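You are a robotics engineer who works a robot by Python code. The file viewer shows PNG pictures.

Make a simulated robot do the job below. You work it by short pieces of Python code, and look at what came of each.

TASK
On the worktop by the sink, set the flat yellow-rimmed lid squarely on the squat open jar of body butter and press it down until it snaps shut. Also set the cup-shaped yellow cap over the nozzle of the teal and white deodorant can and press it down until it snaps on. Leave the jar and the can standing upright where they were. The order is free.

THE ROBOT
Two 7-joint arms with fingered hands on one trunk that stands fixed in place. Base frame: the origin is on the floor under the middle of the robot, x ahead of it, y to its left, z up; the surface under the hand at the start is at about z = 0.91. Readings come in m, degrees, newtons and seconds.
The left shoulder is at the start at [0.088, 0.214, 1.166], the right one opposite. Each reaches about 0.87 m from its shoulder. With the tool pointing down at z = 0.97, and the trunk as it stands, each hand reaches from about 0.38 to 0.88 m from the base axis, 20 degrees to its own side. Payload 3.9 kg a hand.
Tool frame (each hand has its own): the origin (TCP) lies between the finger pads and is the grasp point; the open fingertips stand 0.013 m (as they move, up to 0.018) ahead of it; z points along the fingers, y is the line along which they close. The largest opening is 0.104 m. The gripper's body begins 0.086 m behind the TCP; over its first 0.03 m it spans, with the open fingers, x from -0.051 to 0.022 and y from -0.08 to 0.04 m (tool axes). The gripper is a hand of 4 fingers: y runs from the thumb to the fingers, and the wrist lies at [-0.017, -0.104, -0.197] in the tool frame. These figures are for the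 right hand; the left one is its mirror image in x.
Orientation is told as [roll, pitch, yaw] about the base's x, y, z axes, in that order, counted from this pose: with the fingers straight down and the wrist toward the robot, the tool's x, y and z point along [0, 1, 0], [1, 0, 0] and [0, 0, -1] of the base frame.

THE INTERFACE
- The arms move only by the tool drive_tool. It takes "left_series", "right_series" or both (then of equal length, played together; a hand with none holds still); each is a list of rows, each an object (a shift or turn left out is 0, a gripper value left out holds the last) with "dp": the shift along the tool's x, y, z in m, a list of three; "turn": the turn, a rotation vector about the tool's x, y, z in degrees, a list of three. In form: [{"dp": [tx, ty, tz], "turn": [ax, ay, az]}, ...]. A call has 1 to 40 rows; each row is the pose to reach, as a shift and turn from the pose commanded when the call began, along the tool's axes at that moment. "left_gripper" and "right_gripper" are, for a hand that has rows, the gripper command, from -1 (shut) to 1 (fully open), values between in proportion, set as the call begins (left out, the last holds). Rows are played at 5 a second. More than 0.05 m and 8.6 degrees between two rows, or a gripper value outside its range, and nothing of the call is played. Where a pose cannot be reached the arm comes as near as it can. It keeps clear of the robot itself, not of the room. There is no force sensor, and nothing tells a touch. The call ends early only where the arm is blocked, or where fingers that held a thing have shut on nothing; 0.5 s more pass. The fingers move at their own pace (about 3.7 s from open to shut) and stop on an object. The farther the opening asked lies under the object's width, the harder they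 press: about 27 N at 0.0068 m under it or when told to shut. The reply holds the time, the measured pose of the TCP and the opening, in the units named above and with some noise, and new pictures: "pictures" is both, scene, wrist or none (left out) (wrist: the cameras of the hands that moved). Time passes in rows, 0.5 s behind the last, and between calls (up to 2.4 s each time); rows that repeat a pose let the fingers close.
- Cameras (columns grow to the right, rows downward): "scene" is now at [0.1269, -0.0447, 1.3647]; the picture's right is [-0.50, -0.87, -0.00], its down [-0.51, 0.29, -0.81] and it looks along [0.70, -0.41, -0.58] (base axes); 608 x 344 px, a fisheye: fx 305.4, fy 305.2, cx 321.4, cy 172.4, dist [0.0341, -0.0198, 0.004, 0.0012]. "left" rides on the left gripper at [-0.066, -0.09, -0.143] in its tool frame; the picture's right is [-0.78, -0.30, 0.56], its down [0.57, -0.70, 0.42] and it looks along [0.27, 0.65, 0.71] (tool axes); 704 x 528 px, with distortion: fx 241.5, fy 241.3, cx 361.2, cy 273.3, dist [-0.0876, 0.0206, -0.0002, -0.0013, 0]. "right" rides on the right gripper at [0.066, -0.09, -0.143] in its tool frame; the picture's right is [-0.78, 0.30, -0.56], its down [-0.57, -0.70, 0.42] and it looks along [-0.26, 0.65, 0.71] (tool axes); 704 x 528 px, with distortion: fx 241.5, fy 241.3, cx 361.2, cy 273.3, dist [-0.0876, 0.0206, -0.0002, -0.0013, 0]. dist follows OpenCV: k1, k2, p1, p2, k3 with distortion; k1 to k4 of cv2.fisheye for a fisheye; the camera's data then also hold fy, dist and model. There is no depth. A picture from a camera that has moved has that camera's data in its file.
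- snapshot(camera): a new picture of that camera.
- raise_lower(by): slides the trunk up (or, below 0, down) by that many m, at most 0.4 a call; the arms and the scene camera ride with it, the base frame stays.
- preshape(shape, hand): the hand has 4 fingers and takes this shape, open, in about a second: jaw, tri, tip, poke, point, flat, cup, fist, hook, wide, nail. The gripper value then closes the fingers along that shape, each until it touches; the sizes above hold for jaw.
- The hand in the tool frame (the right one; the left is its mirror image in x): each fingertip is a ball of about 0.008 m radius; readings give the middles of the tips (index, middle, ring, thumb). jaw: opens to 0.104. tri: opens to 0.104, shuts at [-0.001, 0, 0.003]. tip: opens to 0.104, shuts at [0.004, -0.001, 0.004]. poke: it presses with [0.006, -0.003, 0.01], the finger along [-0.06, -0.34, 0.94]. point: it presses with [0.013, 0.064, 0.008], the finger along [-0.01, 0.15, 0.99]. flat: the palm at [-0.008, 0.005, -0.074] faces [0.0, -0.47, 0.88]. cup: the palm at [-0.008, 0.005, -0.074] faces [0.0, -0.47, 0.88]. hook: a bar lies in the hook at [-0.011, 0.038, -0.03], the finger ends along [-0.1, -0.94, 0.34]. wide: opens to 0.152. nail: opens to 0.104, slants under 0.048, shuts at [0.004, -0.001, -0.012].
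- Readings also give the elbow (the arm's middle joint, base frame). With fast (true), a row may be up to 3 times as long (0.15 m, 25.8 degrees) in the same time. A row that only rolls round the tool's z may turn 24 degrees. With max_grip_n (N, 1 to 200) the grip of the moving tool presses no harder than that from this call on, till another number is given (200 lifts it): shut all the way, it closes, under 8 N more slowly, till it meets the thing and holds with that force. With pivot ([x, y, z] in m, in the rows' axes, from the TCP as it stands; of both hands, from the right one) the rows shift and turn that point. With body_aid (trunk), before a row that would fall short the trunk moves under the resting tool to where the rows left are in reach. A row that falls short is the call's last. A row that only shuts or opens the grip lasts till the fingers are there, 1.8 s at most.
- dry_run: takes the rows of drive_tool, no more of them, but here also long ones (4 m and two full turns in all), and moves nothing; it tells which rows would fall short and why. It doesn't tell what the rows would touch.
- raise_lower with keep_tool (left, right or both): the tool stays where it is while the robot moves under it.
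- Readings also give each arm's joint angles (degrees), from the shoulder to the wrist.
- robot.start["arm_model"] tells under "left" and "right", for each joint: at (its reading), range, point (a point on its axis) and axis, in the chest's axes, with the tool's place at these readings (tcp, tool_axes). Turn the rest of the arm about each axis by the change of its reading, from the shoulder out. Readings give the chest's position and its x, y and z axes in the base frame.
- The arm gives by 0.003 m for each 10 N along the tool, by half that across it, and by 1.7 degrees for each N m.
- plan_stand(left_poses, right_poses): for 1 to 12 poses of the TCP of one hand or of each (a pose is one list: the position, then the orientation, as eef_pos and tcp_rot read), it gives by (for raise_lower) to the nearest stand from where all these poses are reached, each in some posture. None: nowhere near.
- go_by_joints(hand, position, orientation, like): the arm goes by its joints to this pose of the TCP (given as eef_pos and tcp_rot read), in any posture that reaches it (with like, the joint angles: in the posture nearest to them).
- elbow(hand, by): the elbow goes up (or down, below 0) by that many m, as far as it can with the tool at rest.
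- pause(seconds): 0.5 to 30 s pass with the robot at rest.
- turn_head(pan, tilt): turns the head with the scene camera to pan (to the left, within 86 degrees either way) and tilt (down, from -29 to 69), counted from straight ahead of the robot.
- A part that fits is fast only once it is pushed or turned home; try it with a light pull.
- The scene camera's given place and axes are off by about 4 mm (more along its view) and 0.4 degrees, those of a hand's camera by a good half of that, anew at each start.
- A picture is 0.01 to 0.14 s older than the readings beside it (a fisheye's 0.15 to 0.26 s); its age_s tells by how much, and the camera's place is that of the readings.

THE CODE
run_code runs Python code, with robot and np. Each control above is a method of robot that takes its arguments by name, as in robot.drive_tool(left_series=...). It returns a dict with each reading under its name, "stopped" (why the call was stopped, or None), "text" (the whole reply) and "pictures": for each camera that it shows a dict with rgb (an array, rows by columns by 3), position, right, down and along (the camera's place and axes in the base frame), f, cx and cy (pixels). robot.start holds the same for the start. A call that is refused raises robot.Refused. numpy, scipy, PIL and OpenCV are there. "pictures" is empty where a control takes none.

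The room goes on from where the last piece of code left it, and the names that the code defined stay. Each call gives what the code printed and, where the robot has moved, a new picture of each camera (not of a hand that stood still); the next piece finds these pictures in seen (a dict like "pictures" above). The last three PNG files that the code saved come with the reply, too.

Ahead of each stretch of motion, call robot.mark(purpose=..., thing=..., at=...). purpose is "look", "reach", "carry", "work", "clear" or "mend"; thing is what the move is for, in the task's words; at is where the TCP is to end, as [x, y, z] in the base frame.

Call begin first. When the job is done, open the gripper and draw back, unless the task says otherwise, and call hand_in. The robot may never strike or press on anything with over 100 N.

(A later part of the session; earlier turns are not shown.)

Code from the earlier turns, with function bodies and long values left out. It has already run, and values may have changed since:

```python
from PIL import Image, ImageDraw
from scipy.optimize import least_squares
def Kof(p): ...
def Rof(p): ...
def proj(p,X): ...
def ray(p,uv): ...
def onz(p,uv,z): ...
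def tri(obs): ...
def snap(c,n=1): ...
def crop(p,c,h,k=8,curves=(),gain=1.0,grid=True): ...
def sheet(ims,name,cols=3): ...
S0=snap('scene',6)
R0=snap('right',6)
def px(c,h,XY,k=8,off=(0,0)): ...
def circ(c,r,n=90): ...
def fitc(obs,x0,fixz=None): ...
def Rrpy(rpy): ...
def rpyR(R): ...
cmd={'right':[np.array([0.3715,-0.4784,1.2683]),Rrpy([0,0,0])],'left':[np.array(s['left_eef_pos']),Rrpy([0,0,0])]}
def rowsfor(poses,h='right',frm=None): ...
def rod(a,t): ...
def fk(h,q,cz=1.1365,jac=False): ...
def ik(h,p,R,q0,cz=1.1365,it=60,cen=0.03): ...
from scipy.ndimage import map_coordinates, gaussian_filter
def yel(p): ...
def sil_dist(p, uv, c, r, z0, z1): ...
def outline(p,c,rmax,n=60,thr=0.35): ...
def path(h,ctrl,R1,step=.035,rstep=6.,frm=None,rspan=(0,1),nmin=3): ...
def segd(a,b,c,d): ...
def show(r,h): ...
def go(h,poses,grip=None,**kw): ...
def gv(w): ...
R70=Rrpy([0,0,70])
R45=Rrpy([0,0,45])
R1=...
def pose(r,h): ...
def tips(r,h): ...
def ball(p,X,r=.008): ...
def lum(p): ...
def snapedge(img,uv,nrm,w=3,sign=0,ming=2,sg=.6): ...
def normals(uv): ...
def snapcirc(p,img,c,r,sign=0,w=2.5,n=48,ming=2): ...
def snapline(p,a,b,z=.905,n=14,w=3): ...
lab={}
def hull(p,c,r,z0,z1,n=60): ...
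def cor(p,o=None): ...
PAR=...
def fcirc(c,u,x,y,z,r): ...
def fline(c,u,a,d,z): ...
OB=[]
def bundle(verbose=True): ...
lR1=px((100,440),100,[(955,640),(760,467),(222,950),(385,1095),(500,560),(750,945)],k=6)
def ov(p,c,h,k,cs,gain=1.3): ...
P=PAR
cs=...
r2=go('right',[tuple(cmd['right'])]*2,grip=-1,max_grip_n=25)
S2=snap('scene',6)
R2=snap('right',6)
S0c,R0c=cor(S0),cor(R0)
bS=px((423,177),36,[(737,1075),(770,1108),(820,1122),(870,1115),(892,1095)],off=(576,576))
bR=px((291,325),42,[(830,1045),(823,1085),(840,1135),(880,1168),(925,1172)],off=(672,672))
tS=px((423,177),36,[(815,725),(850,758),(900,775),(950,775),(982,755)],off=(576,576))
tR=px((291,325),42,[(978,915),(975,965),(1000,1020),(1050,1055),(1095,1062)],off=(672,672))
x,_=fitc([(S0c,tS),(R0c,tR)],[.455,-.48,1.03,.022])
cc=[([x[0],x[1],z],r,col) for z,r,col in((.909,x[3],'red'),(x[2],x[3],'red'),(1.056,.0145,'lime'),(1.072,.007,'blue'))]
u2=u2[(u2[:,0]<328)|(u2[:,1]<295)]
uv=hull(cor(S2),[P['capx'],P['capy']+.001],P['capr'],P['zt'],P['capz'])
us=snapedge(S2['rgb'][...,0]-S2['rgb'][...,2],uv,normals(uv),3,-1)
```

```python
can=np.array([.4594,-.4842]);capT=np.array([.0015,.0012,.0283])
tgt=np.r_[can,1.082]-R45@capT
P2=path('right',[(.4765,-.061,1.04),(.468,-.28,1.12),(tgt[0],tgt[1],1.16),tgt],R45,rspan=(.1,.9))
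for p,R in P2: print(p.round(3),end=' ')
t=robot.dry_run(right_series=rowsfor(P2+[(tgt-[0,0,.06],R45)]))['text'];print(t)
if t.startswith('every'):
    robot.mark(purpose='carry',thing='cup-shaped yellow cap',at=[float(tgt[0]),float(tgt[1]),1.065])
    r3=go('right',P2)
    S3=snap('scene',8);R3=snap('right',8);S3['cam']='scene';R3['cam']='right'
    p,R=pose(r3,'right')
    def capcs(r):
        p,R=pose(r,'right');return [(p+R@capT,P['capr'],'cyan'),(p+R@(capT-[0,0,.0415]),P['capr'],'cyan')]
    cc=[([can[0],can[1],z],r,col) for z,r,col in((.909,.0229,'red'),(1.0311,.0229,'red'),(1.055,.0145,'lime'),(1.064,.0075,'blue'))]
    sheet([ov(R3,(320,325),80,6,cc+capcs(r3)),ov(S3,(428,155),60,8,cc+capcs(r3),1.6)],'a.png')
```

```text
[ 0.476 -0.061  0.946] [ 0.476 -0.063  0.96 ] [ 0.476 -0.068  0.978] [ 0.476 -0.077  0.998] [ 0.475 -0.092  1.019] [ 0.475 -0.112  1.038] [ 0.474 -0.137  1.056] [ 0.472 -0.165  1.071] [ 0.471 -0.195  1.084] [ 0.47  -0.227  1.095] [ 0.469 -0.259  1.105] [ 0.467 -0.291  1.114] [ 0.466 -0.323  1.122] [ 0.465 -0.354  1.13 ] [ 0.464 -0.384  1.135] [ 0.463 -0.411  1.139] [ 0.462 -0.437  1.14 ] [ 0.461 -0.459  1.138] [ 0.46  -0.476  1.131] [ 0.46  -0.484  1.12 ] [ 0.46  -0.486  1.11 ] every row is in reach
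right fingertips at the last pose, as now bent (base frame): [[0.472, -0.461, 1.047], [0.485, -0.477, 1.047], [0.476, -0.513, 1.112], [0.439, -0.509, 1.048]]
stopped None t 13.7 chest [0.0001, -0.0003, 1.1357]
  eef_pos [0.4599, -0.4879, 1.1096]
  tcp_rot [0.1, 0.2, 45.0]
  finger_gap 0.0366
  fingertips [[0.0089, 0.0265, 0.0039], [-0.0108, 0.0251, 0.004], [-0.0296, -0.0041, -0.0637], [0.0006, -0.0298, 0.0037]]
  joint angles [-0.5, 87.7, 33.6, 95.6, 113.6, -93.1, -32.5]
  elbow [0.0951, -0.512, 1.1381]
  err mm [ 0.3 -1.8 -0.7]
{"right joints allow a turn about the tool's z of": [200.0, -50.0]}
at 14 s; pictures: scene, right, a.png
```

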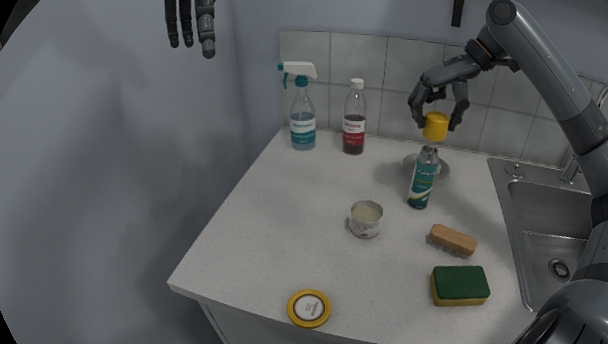

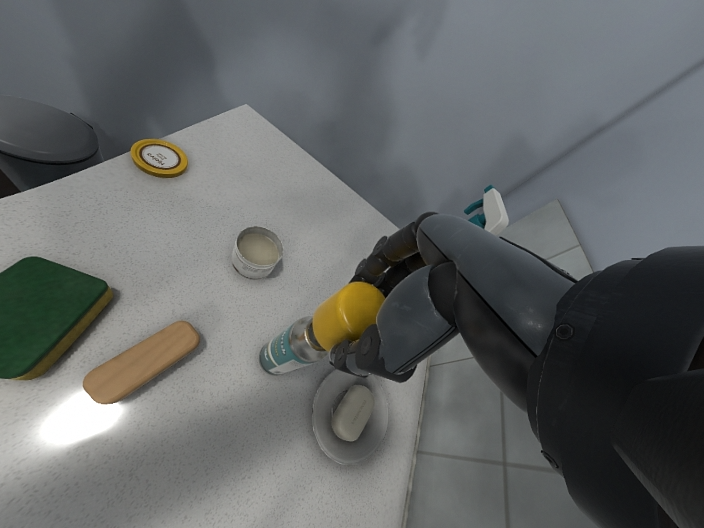

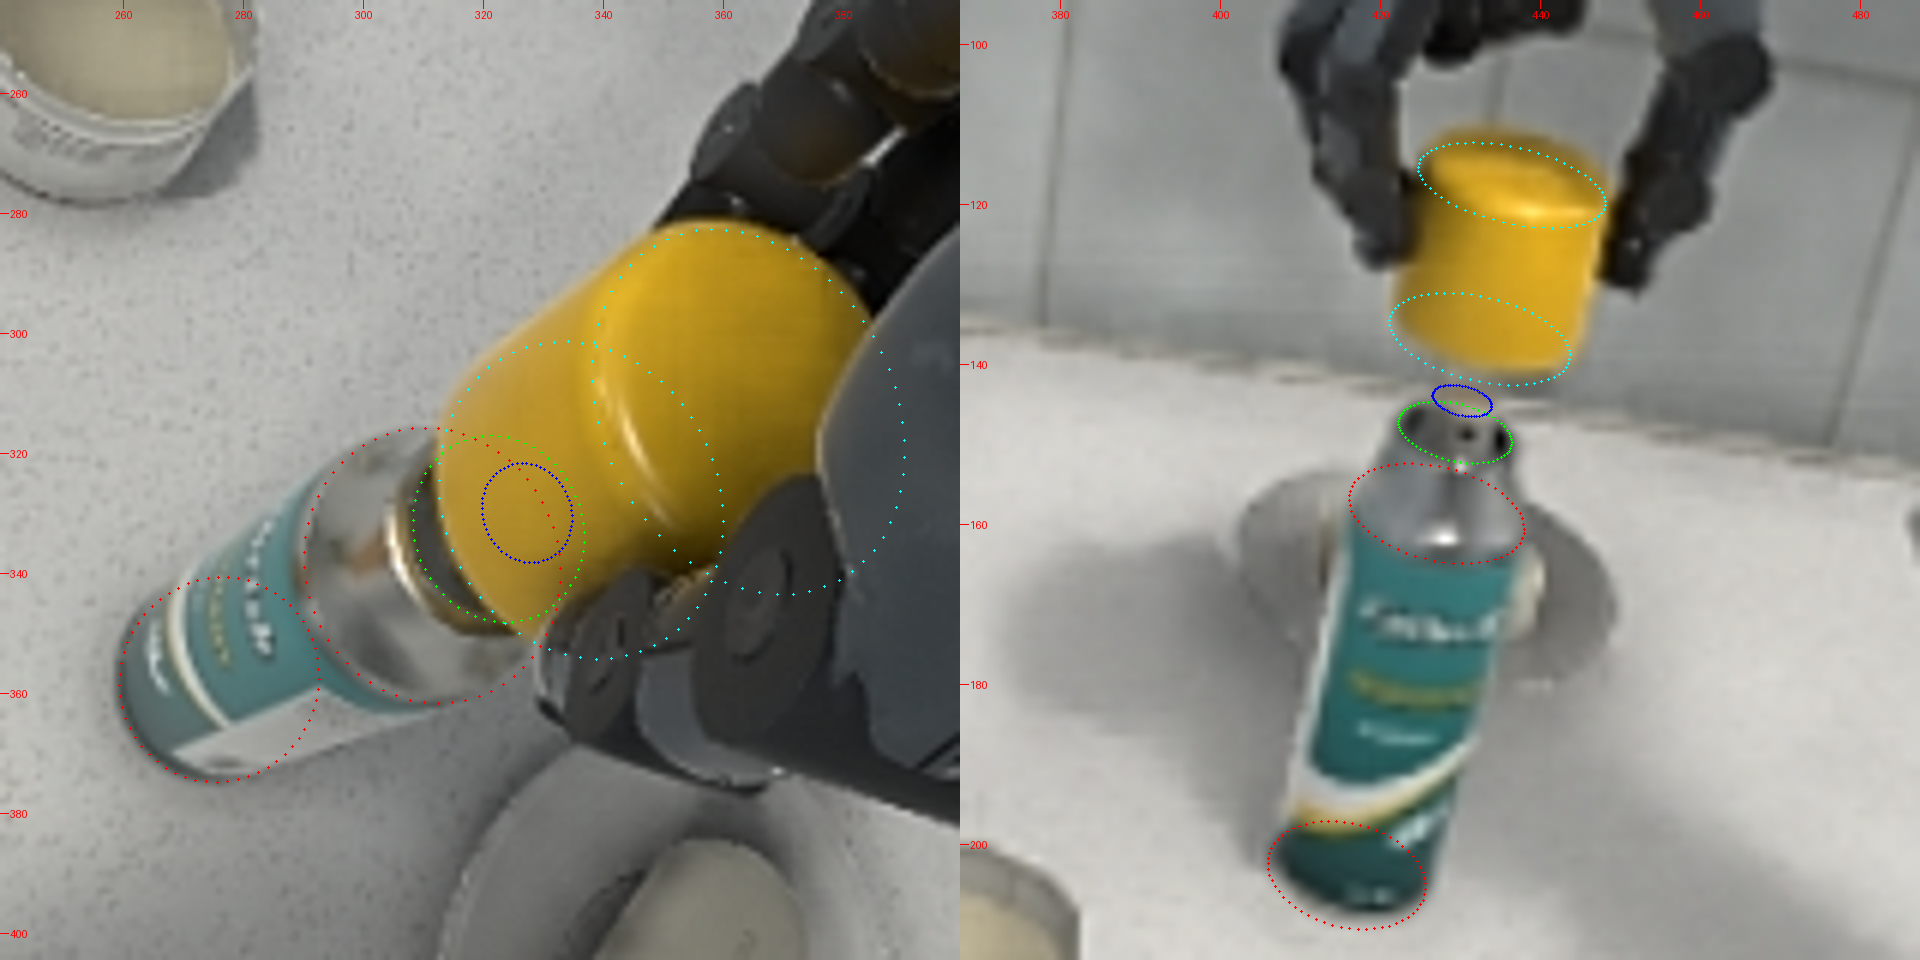

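```python
def teal(p): a=p['rgb'].astype(float);return (a[...,1]+a[...,2])/2-a[...,0]
def rb(p): a=p['rgb'].astype(float);return a[...,0]-a[...,2]
def arc(p,img,c,r,a0,half,sign,w=2.5,n=40,ming=1):
    t=np.radians(a0+np.linspace(-half,half,n));D=np.c_[np.cos(t),np.sin(t),0*t];q=cor(p)
    uv=proj(q,np.array(c)+r*D);tt=np.gradient(uv,axis=0);nn=np.c_[tt[:,1],-tt[:,0]];nn/=np.linalg.norm(nn,axis=1)[:,None];nn*=np.sign(((uv-proj(q,c))*nn).sum())
    return snapedge(img,uv,nn,w,sign,ming)
def az(p,c): return np.degrees(np.arctan2(p['position'][1]-c[1],p['position'][0]-c[0]))
OB0=list(OB)
PAR.update(canx=can[0],cany=can[1],canr=.0229,canz=1.031,canb=.910,tx=.0015,ty=.0012,tz=.0283)
flab=OB[4][3];fjar=OB[7][3];ffr=OB[10][3];fsd=OB[-1][3]
new=[]
for p in(S0,R0,S3,R3):
    new.append(('cantop',p,arc(p,teal(p),[*can,1.031],.0229,az(p,can),65,1),lambda c,u,P:fcirc(c,u,P['canx'],P['cany'],P['canz'],P['canr'])))
    new.append(('canbase',p,arc(p,lum(p),[*can,.911],.0225,az(p,can),70,1,w=3),lambda c,u,P:fcirc(c,u,P['canx'],P['cany'],P['canb'],P['canr'])))
for p in(R2,R3): new.append(('lab',p,snapcirc(cor(p),lum(p),[P['lidx'],P['lidy'],P['labz']],P['labr'],-1),flab))
new.append(('jar',R3,snapcirc(cor(R3),lum(R3),[P['jx'],P['jy'],P['jz']],P['jr'],1,w=2),fjar))
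new+=[('front',R3,np.r_[snapline(R3,(240,106),(168,135)),snapline(R3,(125,153),(8,196))],ffr),('side',R3,snapline(R3,(252,108),(392,221)),fsd),('front',R2,snapline(R2,(365,241),(110,380)),ffr),('side',R2,snapline(R2,(455,346),(565,520)),fsd)]
def heldcap(r):
    p,R=pose(r,'right')
    def fn(c,u,P):
        b=p+R@[P['tx'],P['ty'],P['tz']];return sil_dist(c,u,b[:2],P['capr'],b[2],b[2]+P['capz']-P['zt'])
    return fn
def capedges(p,r):
    pp,R=pose(r,'right');b=pp+R@capT;uv=hull(cor(p),b[:2],P['capr'],b[2],b[2]+.0415)
    u=snapedge(p['rgb'][...,2].astype(float),uv,normals(uv),3.5,1)
    if p['cam']=='right':
        u=u[(u[:,0]<328)|((u[:,1]<300)&(u[:,0]<344))];v=snapedge(lum(p),uv,normals(uv),3,-1);u=np.r_[u,v[(v[:,0]>352)&(v[:,1]<294)]]
    return u
for p,r in((R2,r2),(S2,r2),(R3,r3),(S3,r3)): new.append(('held',p,capedges(p,r),heldcap(r)))
OB=OB0+new
bundle()
def pts(p): return [(o[2],'red') for o in OB if o[1] is p]
sheet([crop(R3,(305,300),85,6,pts(R3),1.3),crop(S3,(428,160),60,8,pts(S3),1.6)],'a.png')
pp,R=pose(r3,'right');print('cap bottom',pp+R@[P['tx'],P['ty'],P['tz']])
```

```text
cap scene 60 mean 0.01 sd 0.44
cap right 59 mean 0.09 sd 0.41
cap left 59 mean -0.48 sd 1.02
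cap right 57 mean -0.11 sd 0.51
lab scene 48 mean -0.41 sd 0.34
lab right 48 mean 0.14 sd 0.27
lab right 48 mean 0.23 sd 0.23
jar scene 40 mean 0.09 sd 0.90
jar right 48 mean -0.09 sd 0.57
jar left 24 mean -0.07 sd 0.22
front scene 5 mean 0.18 sd 0.15
front scene 1 mean -0.24 sd 0.00
front right 14 mean 0.09 sd 0.08
front right 14 mean -0.02 sd 0.05
front left 12 mean -0.15 sd 0.27
front right 14 mean 0.02 sd 0.05
side scene 14 mean 0.03 sd 0.14
side right 14 mean -0.03 sd 0.34
side left 14 mean -0.01 sd 0.18
side right 14 mean -0.07 sd 0.15
cantop scene 38 mean -0.07 sd 0.82
canbase scene 40 mean -0.53 sd 0.69
cantop right 40 mean -0.67 sd 0.77
canbase right 40 mean 0.72 sd 0.65
cantop scene 38 mean -0.26 sd 0.66
canbase scene 40 mean 0.11 sd 0.49
cantop right 39 mean -0.29 sd 0.22
canbase right 40 mean 0.91 sd 0.58
lab right 12 mean 0.09 sd 0.18
lab right 40 mean -0.22 sd 0.28
jar right 42 mean 0.04 sd 0.75
front right 28 mean -0.02 sd 0.17
side right 14 mean 0.07 sd 0.17
front right 14 mean -0.05 sd 0.06
side right 7 mean -1.54 sd 3.81
held right 30 mean -0.10 sd 0.27
held scene 58 mean -0.17 sd 1.81
held right 29 mean 0.06 sd 0.83
held scene 54 mean 0.63 sd 3.58
scene [ 0.1 -1.3 13.2] [ 0.18 -0.3   0.03]
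right [ 1.7  1.9 -2.8] [ 0.29 -0.01  0.12]
left [ 0.1  0.7 -0.3] [-0.12 -0.11 -0.24]
zt 0.9101(1.7), capx 0.4757(0.8), capy -0.0640(0.8), capr 0.0225(0.1), capz 0.9511(1.7), lidx 0.3556(0.6), lidy -0.1556(0.6), labz 0.9178(1.7), labr 0.0219(0.1), jx 0.4582(0.7), jy -0.3386(0.7), jz 0.9609(1.7), jr 0.0306(0.1), fa -0.7867(1.3), fd 0.3285(0.6), sa 0.7849(1.3), sd 0.4022(1.1), canx 0.4571(0.8), cany -0.4857(0.7), canr 0.0222(0.2), canz 1.0297(1.7), canb 0.9136(1.8), tx 0.0016(0.7), ty -0.0013(0.8), tz 0.0244(1.7)
cap bottom [ 0.4577 -0.4877  1.0852]
at 14 s; pictures: none, as the robot has not moved
```

View /workdir/runs/start0/a.png

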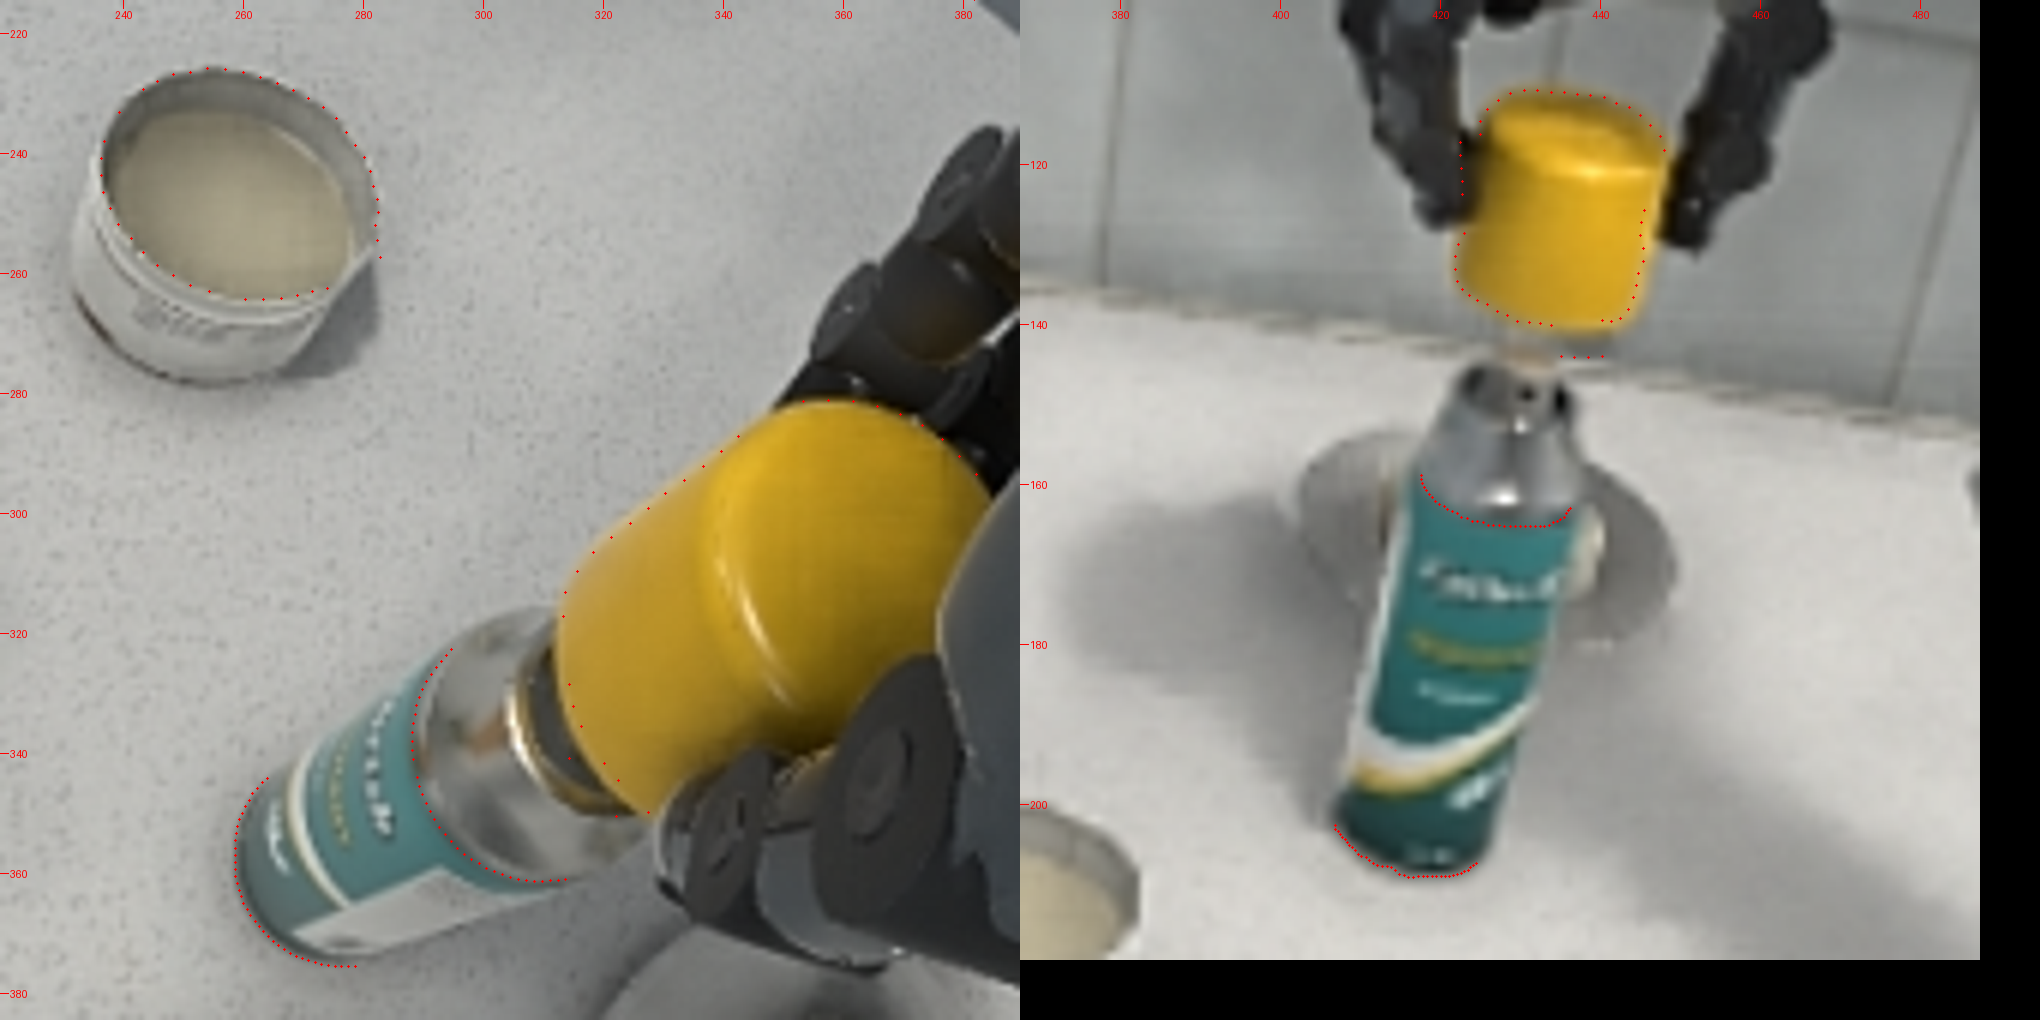

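```python
can=np.array([P['canx'],P['cany']]);capT=np.array([P['tx'],P['ty'],P['tz']])
tgt=cmd['right'][0]+[-.0006,.0019,-.035]
robot.mark(purpose='carry',thing='cup-shaped yellow cap',at=tgt.tolist())
Rc=Rrpy([-.1,-.2,45])
r4=go('right',path('right',[tgt+[0,0,.02],tgt],Rc,step=.012))
def snaps(*cams,n=8):
    o=[]
    for c in cams: p=snap(c,n);p['cam']=c;o.append(p)
    return o
S4,R4=snaps('scene','right')
def lateral(p,r):
    q=cor(p);a=np.radians(az(p,can));lat=np.array([-np.sin(a),np.cos(a)]);pp,R=pose(r,'right');b=pp+R@capT
    if p['cam']=='scene':
        uv=hull(q,b[:2],P['capr'],b[2],b[2]+.041);u=snapedge(rb(p),uv,normals(uv),2.5,-1)
    else: u=capedges(p,r)
    f=least_squares(lambda x:sil_dist(q,u,can+lat*x[0],x[2],x[1],x[1]+.041),[0,b[2],.0225],loss='cauchy',f_scale=.0004,x_scale=.001).x
    uv=hull(q,can,.0225,.913,1.03,120);u=snapedge(lum(p),uv,normals(uv),2,0);u=u[sil_dist(q,u,can,.0225,.92,1.02)<.002]
    g=least_squares(lambda x:sil_dist(q,u,can+lat*x[0],x[1],.90,1.04),[0,.0225],loss='cauchy',f_scale=.0004,x_scale=.001).x
    print(p['cam'],'lat dir',lat.round(2),'cap',f,'can',g,'kin cap',b)
for p,r in((S3,r3),(R3,r3),(S4,r4),(R4,r4)): lateral(p,r)
cc=[([*can,1.03],.0222,'red')]
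sheet([ov(R4,(320,325),80,6,cc+capcs(r4)),ov(S4,(428,165),48,10,cc+capcs(r4),1.6)],'d4.png')
```

```text
stopped None t 14.8 chest [0.0002, -0.0003, 1.1357]
  eef_pos [0.4584, -0.4839, 1.0743]
  tcp_rot [-0.1, -0.1, 44.9]
  finger_gap 0.0366
  fingertips [[0.0089, 0.0265, 0.0039], [-0.0108, 0.0251, 0.004], [-0.0296, -0.0041, -0.0637], [0.0006, -0.0298, 0.0037]]
  joint angles [-4.2, 82.9, 34.8, 99.8, 110.2, -91.0, -33.0]
  elbow [0.0832, -0.515, 1.1166]
  err mm [-0.6  0.3 -1. ]
{"right joints allow a turn about the tool's z of": [210.0, -50.0]}
scene lat dir [-0.8 -0.6] cap [0.0021 1.0862 0.0219] can [0.0014 0.0209] kin cap [ 0.4577 -0.4877  1.0852]
right lat dir [ 0.17 -0.99] cap [0.0006 1.0864 0.0217] can [-0.0001  0.0223] kin cap [ 0.4577 -0.4877  1.0852]
scene lat dir [-0.8 -0.6] cap [-0.0003  1.0519  0.0225] can [0.0013 0.0208] kin cap [ 0.4564 -0.4837  1.0499]
right lat dir [ 0.15 -0.99] cap [0.0002 1.0504 0.0235] can [0.0011 0.0225] kin cap [ 0.4564 -0.4837  1.0499]
at 15 s; pictures: scene, right, d4.png
```

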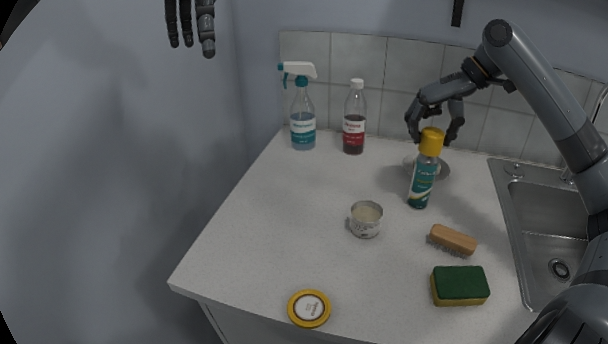

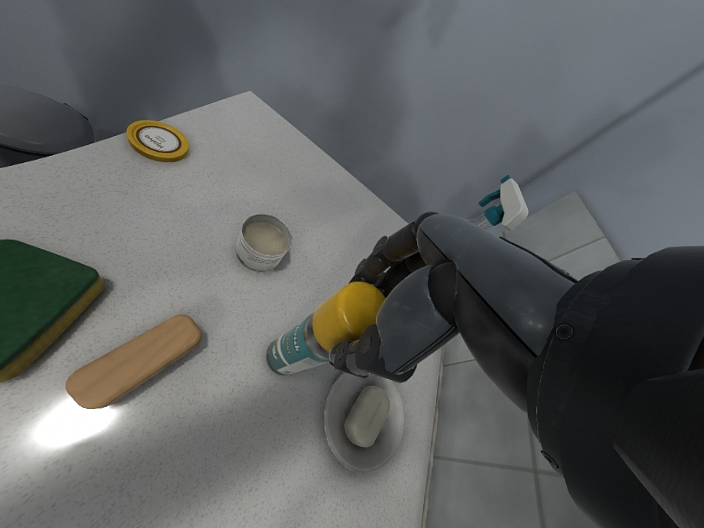

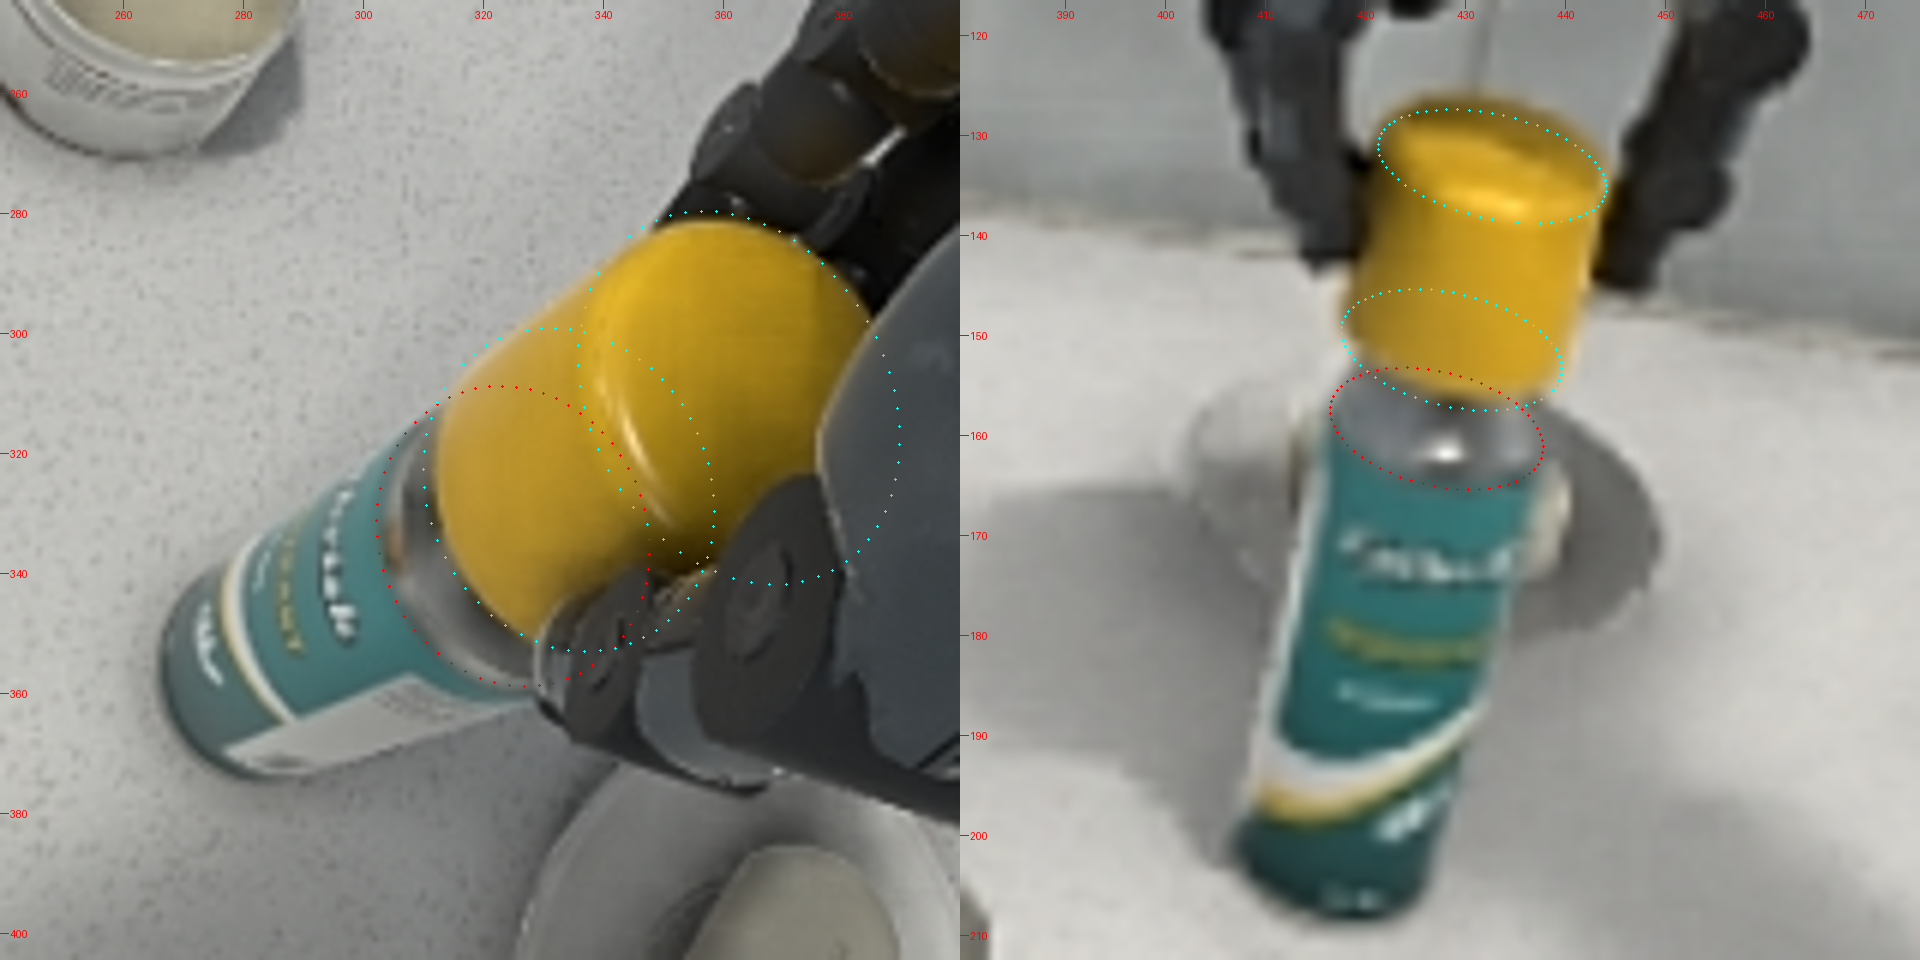

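```python
tgt=cmd['right'][0]+[-.0003,-.0010,-.021]
robot.mark(purpose='work',thing='cup-shaped yellow cap',at=tgt.tolist())
r5=go('right',path('right',[tgt+[0,0,.016],tgt],Rc,step=.005),max_grip_n=200,grip=-1)
S5,R5=snaps('scene','right')
for p,r in((S5,r5),(R5,r5)): lateral(p,r)
sheet([ov(R5,(320,325),80,6,cc+capcs(r5)),ov(S5,(428,165),48,10,cc+capcs(r5),1.6)],'d5.png')
```

```text
stopped None t 16.5 chest [-0.0009, 0.001, 1.1363]
  eef_pos [0.4592, -0.4865, 1.0576]
  tcp_rot [-0.4, -0.4, 44.9]
  finger_gap 0.036
  fingertips [[0.0089, 0.0265, 0.0039], [-0.0108, 0.0251, 0.004], [-0.0296, -0.0041, -0.0637], [-0.0004, -0.0291, 0.0032]]
  joint angles [-6.1, 81.4, 34.5, 100.6, 109.0, -89.3, -34.3]
  elbow [0.0797, -0.5135, 1.1082]
  err mm [ 0.5 -1.3  3.3]
{"right joints allow a turn about the tool's z of": [210.0, -60.0]}
scene lat dir [-0.8 -0.6] cap [0.001  1.0345 0.0227] can [-0.0002  0.0225] kin cap [ 0.4573 -0.4863  1.0331]
right lat dir [ 0.14 -0.99] cap [-0.0009  1.0336  0.0225] can [-0.0001  0.0227] kin cap [ 0.4573 -0.4863  1.0331]
at 16 s; pictures: scene, right, d5.png
```

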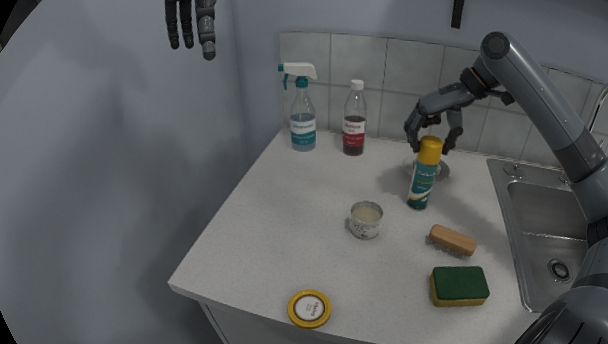

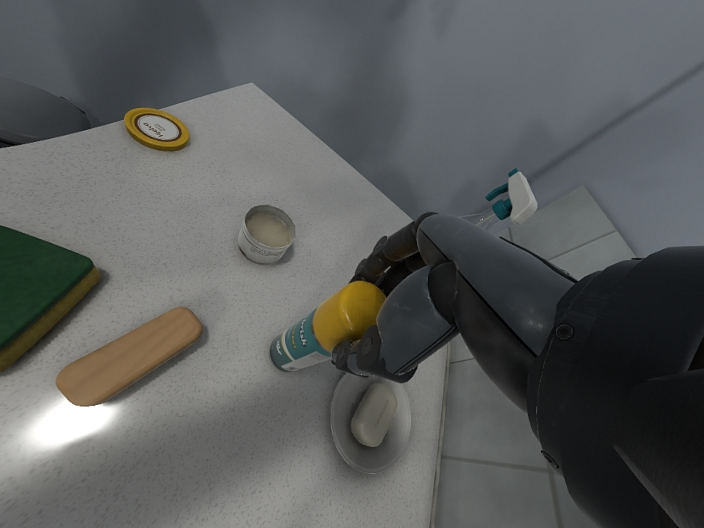

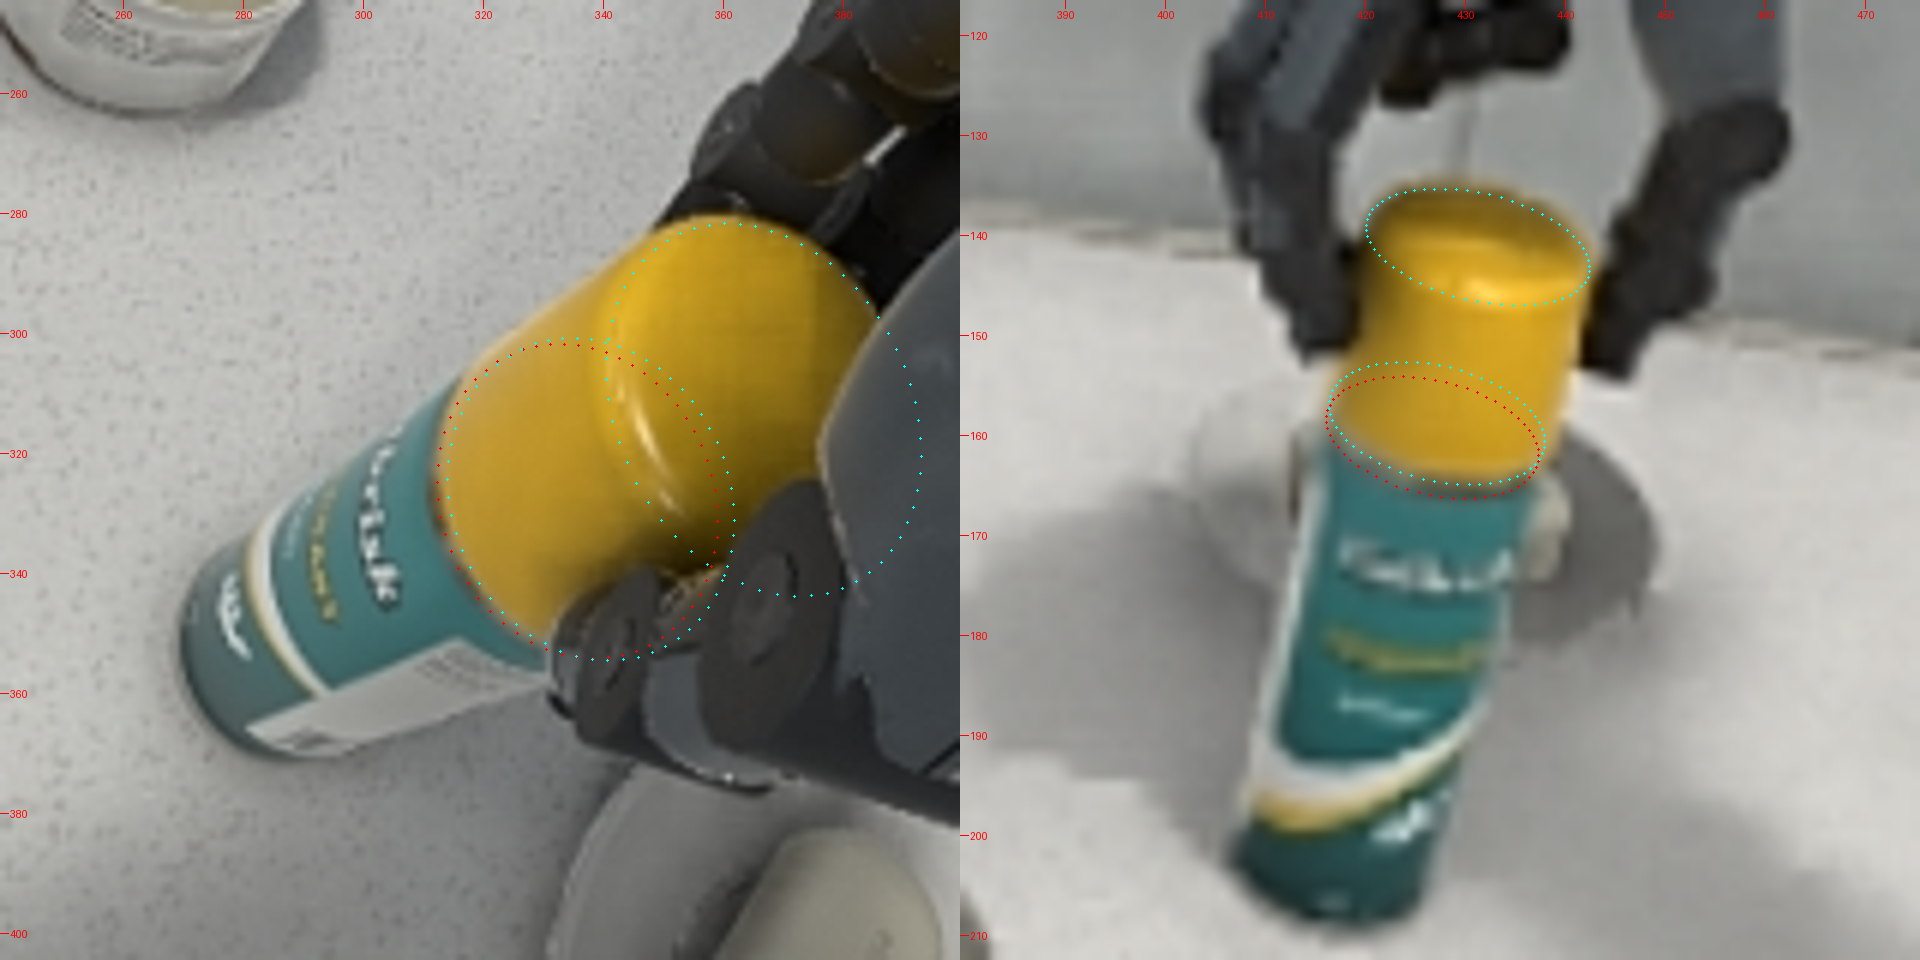

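```python
tgt=cmd['right'][0]+[-.0008,.0012,-.007]
robot.mark(purpose='work',thing='cup-shaped yellow cap',at=tgt.tolist())
r6=go('right',path('right',[tgt],Rc,step=.003))
print(r6['chest axes'])
S6,R6=snaps('scene','right')
for p,r in((S6,r6),(R6,r6)): lateral(p,r)
sheet([crop(R5,(330,325),50,8,gain=1.3),crop(R6,(330,325),50,8,gain=1.3),crop(S5,(425,170),40,10,gain=1.6),crop(S6,(425,170),40,10,gain=1.6)],'d6.png',2)
```

```text
stopped None t 17.8 chest [-0.0017, 0.0008, 1.1367]
  eef_pos [0.4598, -0.4868, 1.0562]
  tcp_rot [-0.7, -0.2, 44.9]
  finger_gap 0.0357
  fingertips [[0.009, 0.0261, 0.0041], [-0.0113, 0.0232, 0.0026], [-0.0296, -0.0041, -0.0637], [-0.0013, -0.03, 0.0027]]
  joint angles [-6.2, 81.1, 34.3, 101.0, 108.4, -88.8, -34.3]
  elbow [0.0794, -0.5114, 1.1064]
  err mm [ 1.9 -2.8  8.9]
{"right joints allow a turn about the tool's z of": [210.0, -60.0]}
[[1.0, -0.0002, 0.0013], [0.0002, 1.0, -0.0009], [-0.0013, 0.0009, 1.0]]
scene lat dir [-0.8 -0.6] cap [0.0004 1.0326 0.0223] can [0.0011 0.0207] kin cap [ 0.458  -0.4867  1.0317]
right lat dir [ 0.13 -0.99] cap [-0.0013  1.0346  0.0222] can [-0.0007  0.0226] kin cap [ 0.458  -0.4867  1.0317]
at 18 s; pictures: scene, d6.png
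```

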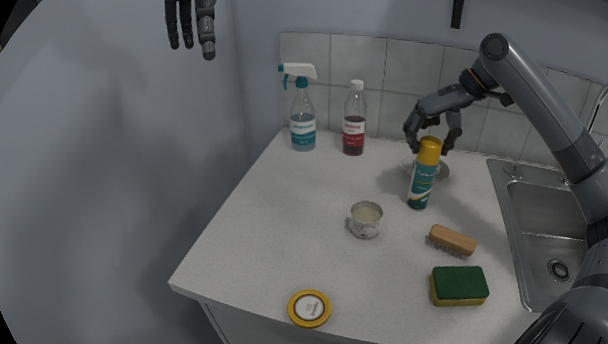

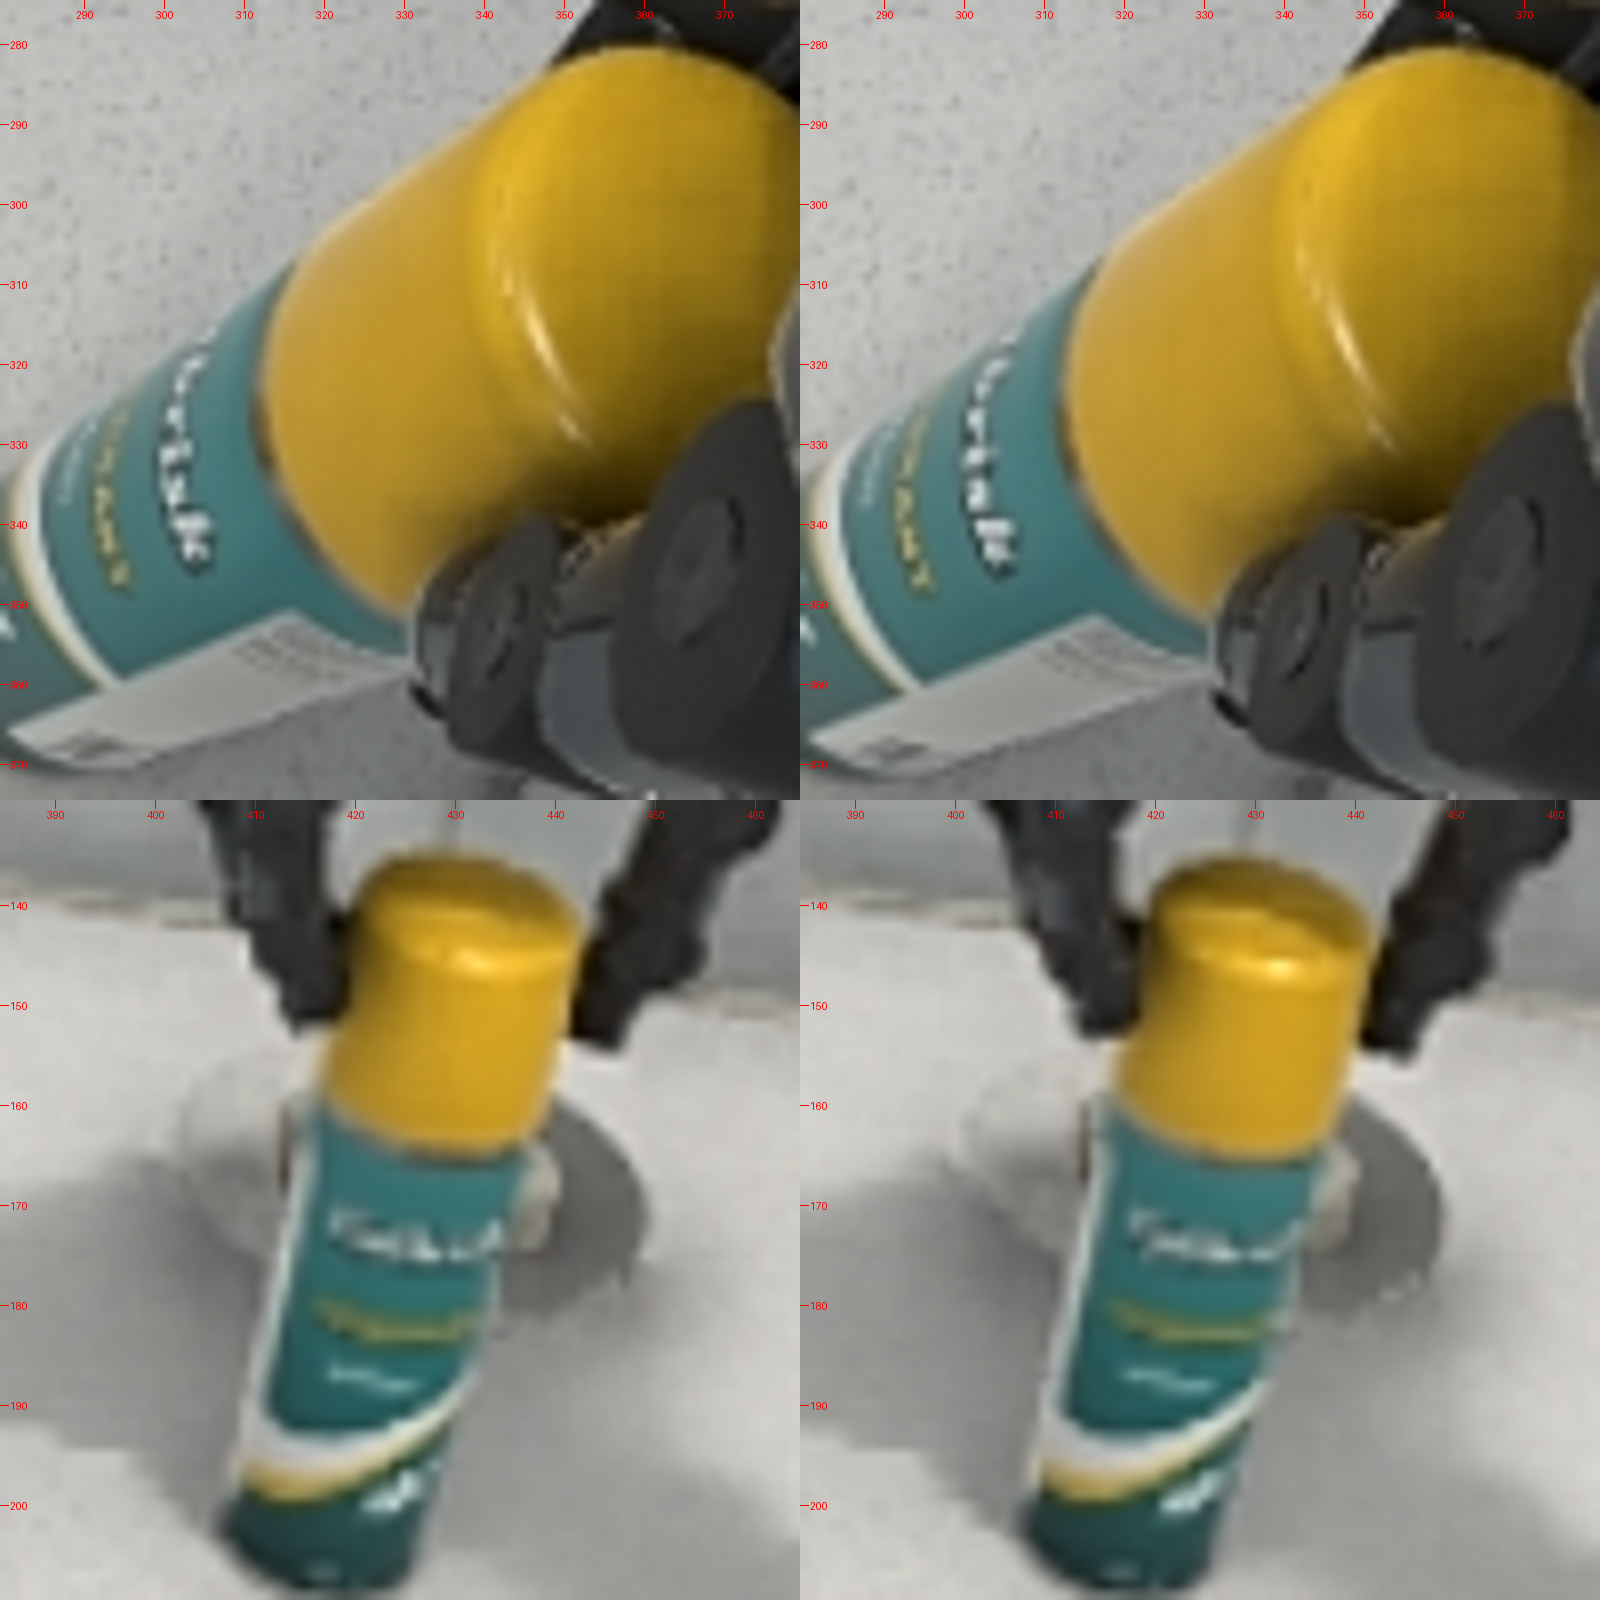

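```python
tgt=cmd['right'][0]+[-.0009,.0012,-.004]
robot.mark(purpose='work',thing='cup-shaped yellow cap',at=tgt.tolist())
r7=go('right',path('right',[tgt],Rc,step=.003,nmin=2))
print(r7['chest axes'])
S7,R7=snaps('scene','right')
def gap(p):
    a=az(p,can);u=arc(p,teal(p),[*can,1.031],.0225,a,35,1,w=3);
    t=np.radians(a+np.linspace(-35,35,40));D=np.c_[np.cos(t),np.sin(t),0*t];zs=np.arange(1.0,1.05,.00025)
    im=np.array([[map_coordinates(p['rgb'][...,k],proj(cor(p),np.r_[can,z]+.0225*D).T[::-1],order=1) for k in range(3)] for z in zs[::-1]]).transpose(0,2,1)
    return Image.fromarray(np.clip(im*1.4,0,255).astype(np.uint8)).resize((300,800),Image.BICUBIC)
sheet([gap(p) for p in(R4,R5,R6,R7)],'g7.png',4)
sheet([crop(R7,(330,325),50,8,gain=1.3),crop(S7,(425,170),40,10,gain=1.6)],'d7.png',2)
```

```text
stopped None t 18.4 chest [-0.0022, 0.0011, 1.1366]
  eef_pos [0.4587, -0.4824, 1.0572]
  tcp_rot [-0.9, -0.3, 44.8]
  finger_gap 0.0362
  fingertips [[0.0089, 0.0265, 0.0028], [-0.0113, 0.0232, 0.0026], [-0.0296, -0.0041, -0.0637], [-0.0013, -0.03, 0.0027]]
  joint angles [-6.6, 80.7, 34.7, 101.8, 108.1, -88.6, -34.0]
  elbow [0.0816, -0.5104, 1.1047]
  err mm [ 1.7  0.4 13.9]
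{"right joints allow a turn about the tool's z of": [210.0, -60.0]}
[[1.0, 0.0, 0.0019], [0.0, 1.0, -0.0016], [-0.0019, 0.0016, 1.0]]
at 18 s; pictures: scene, g7.png, d7.png
```

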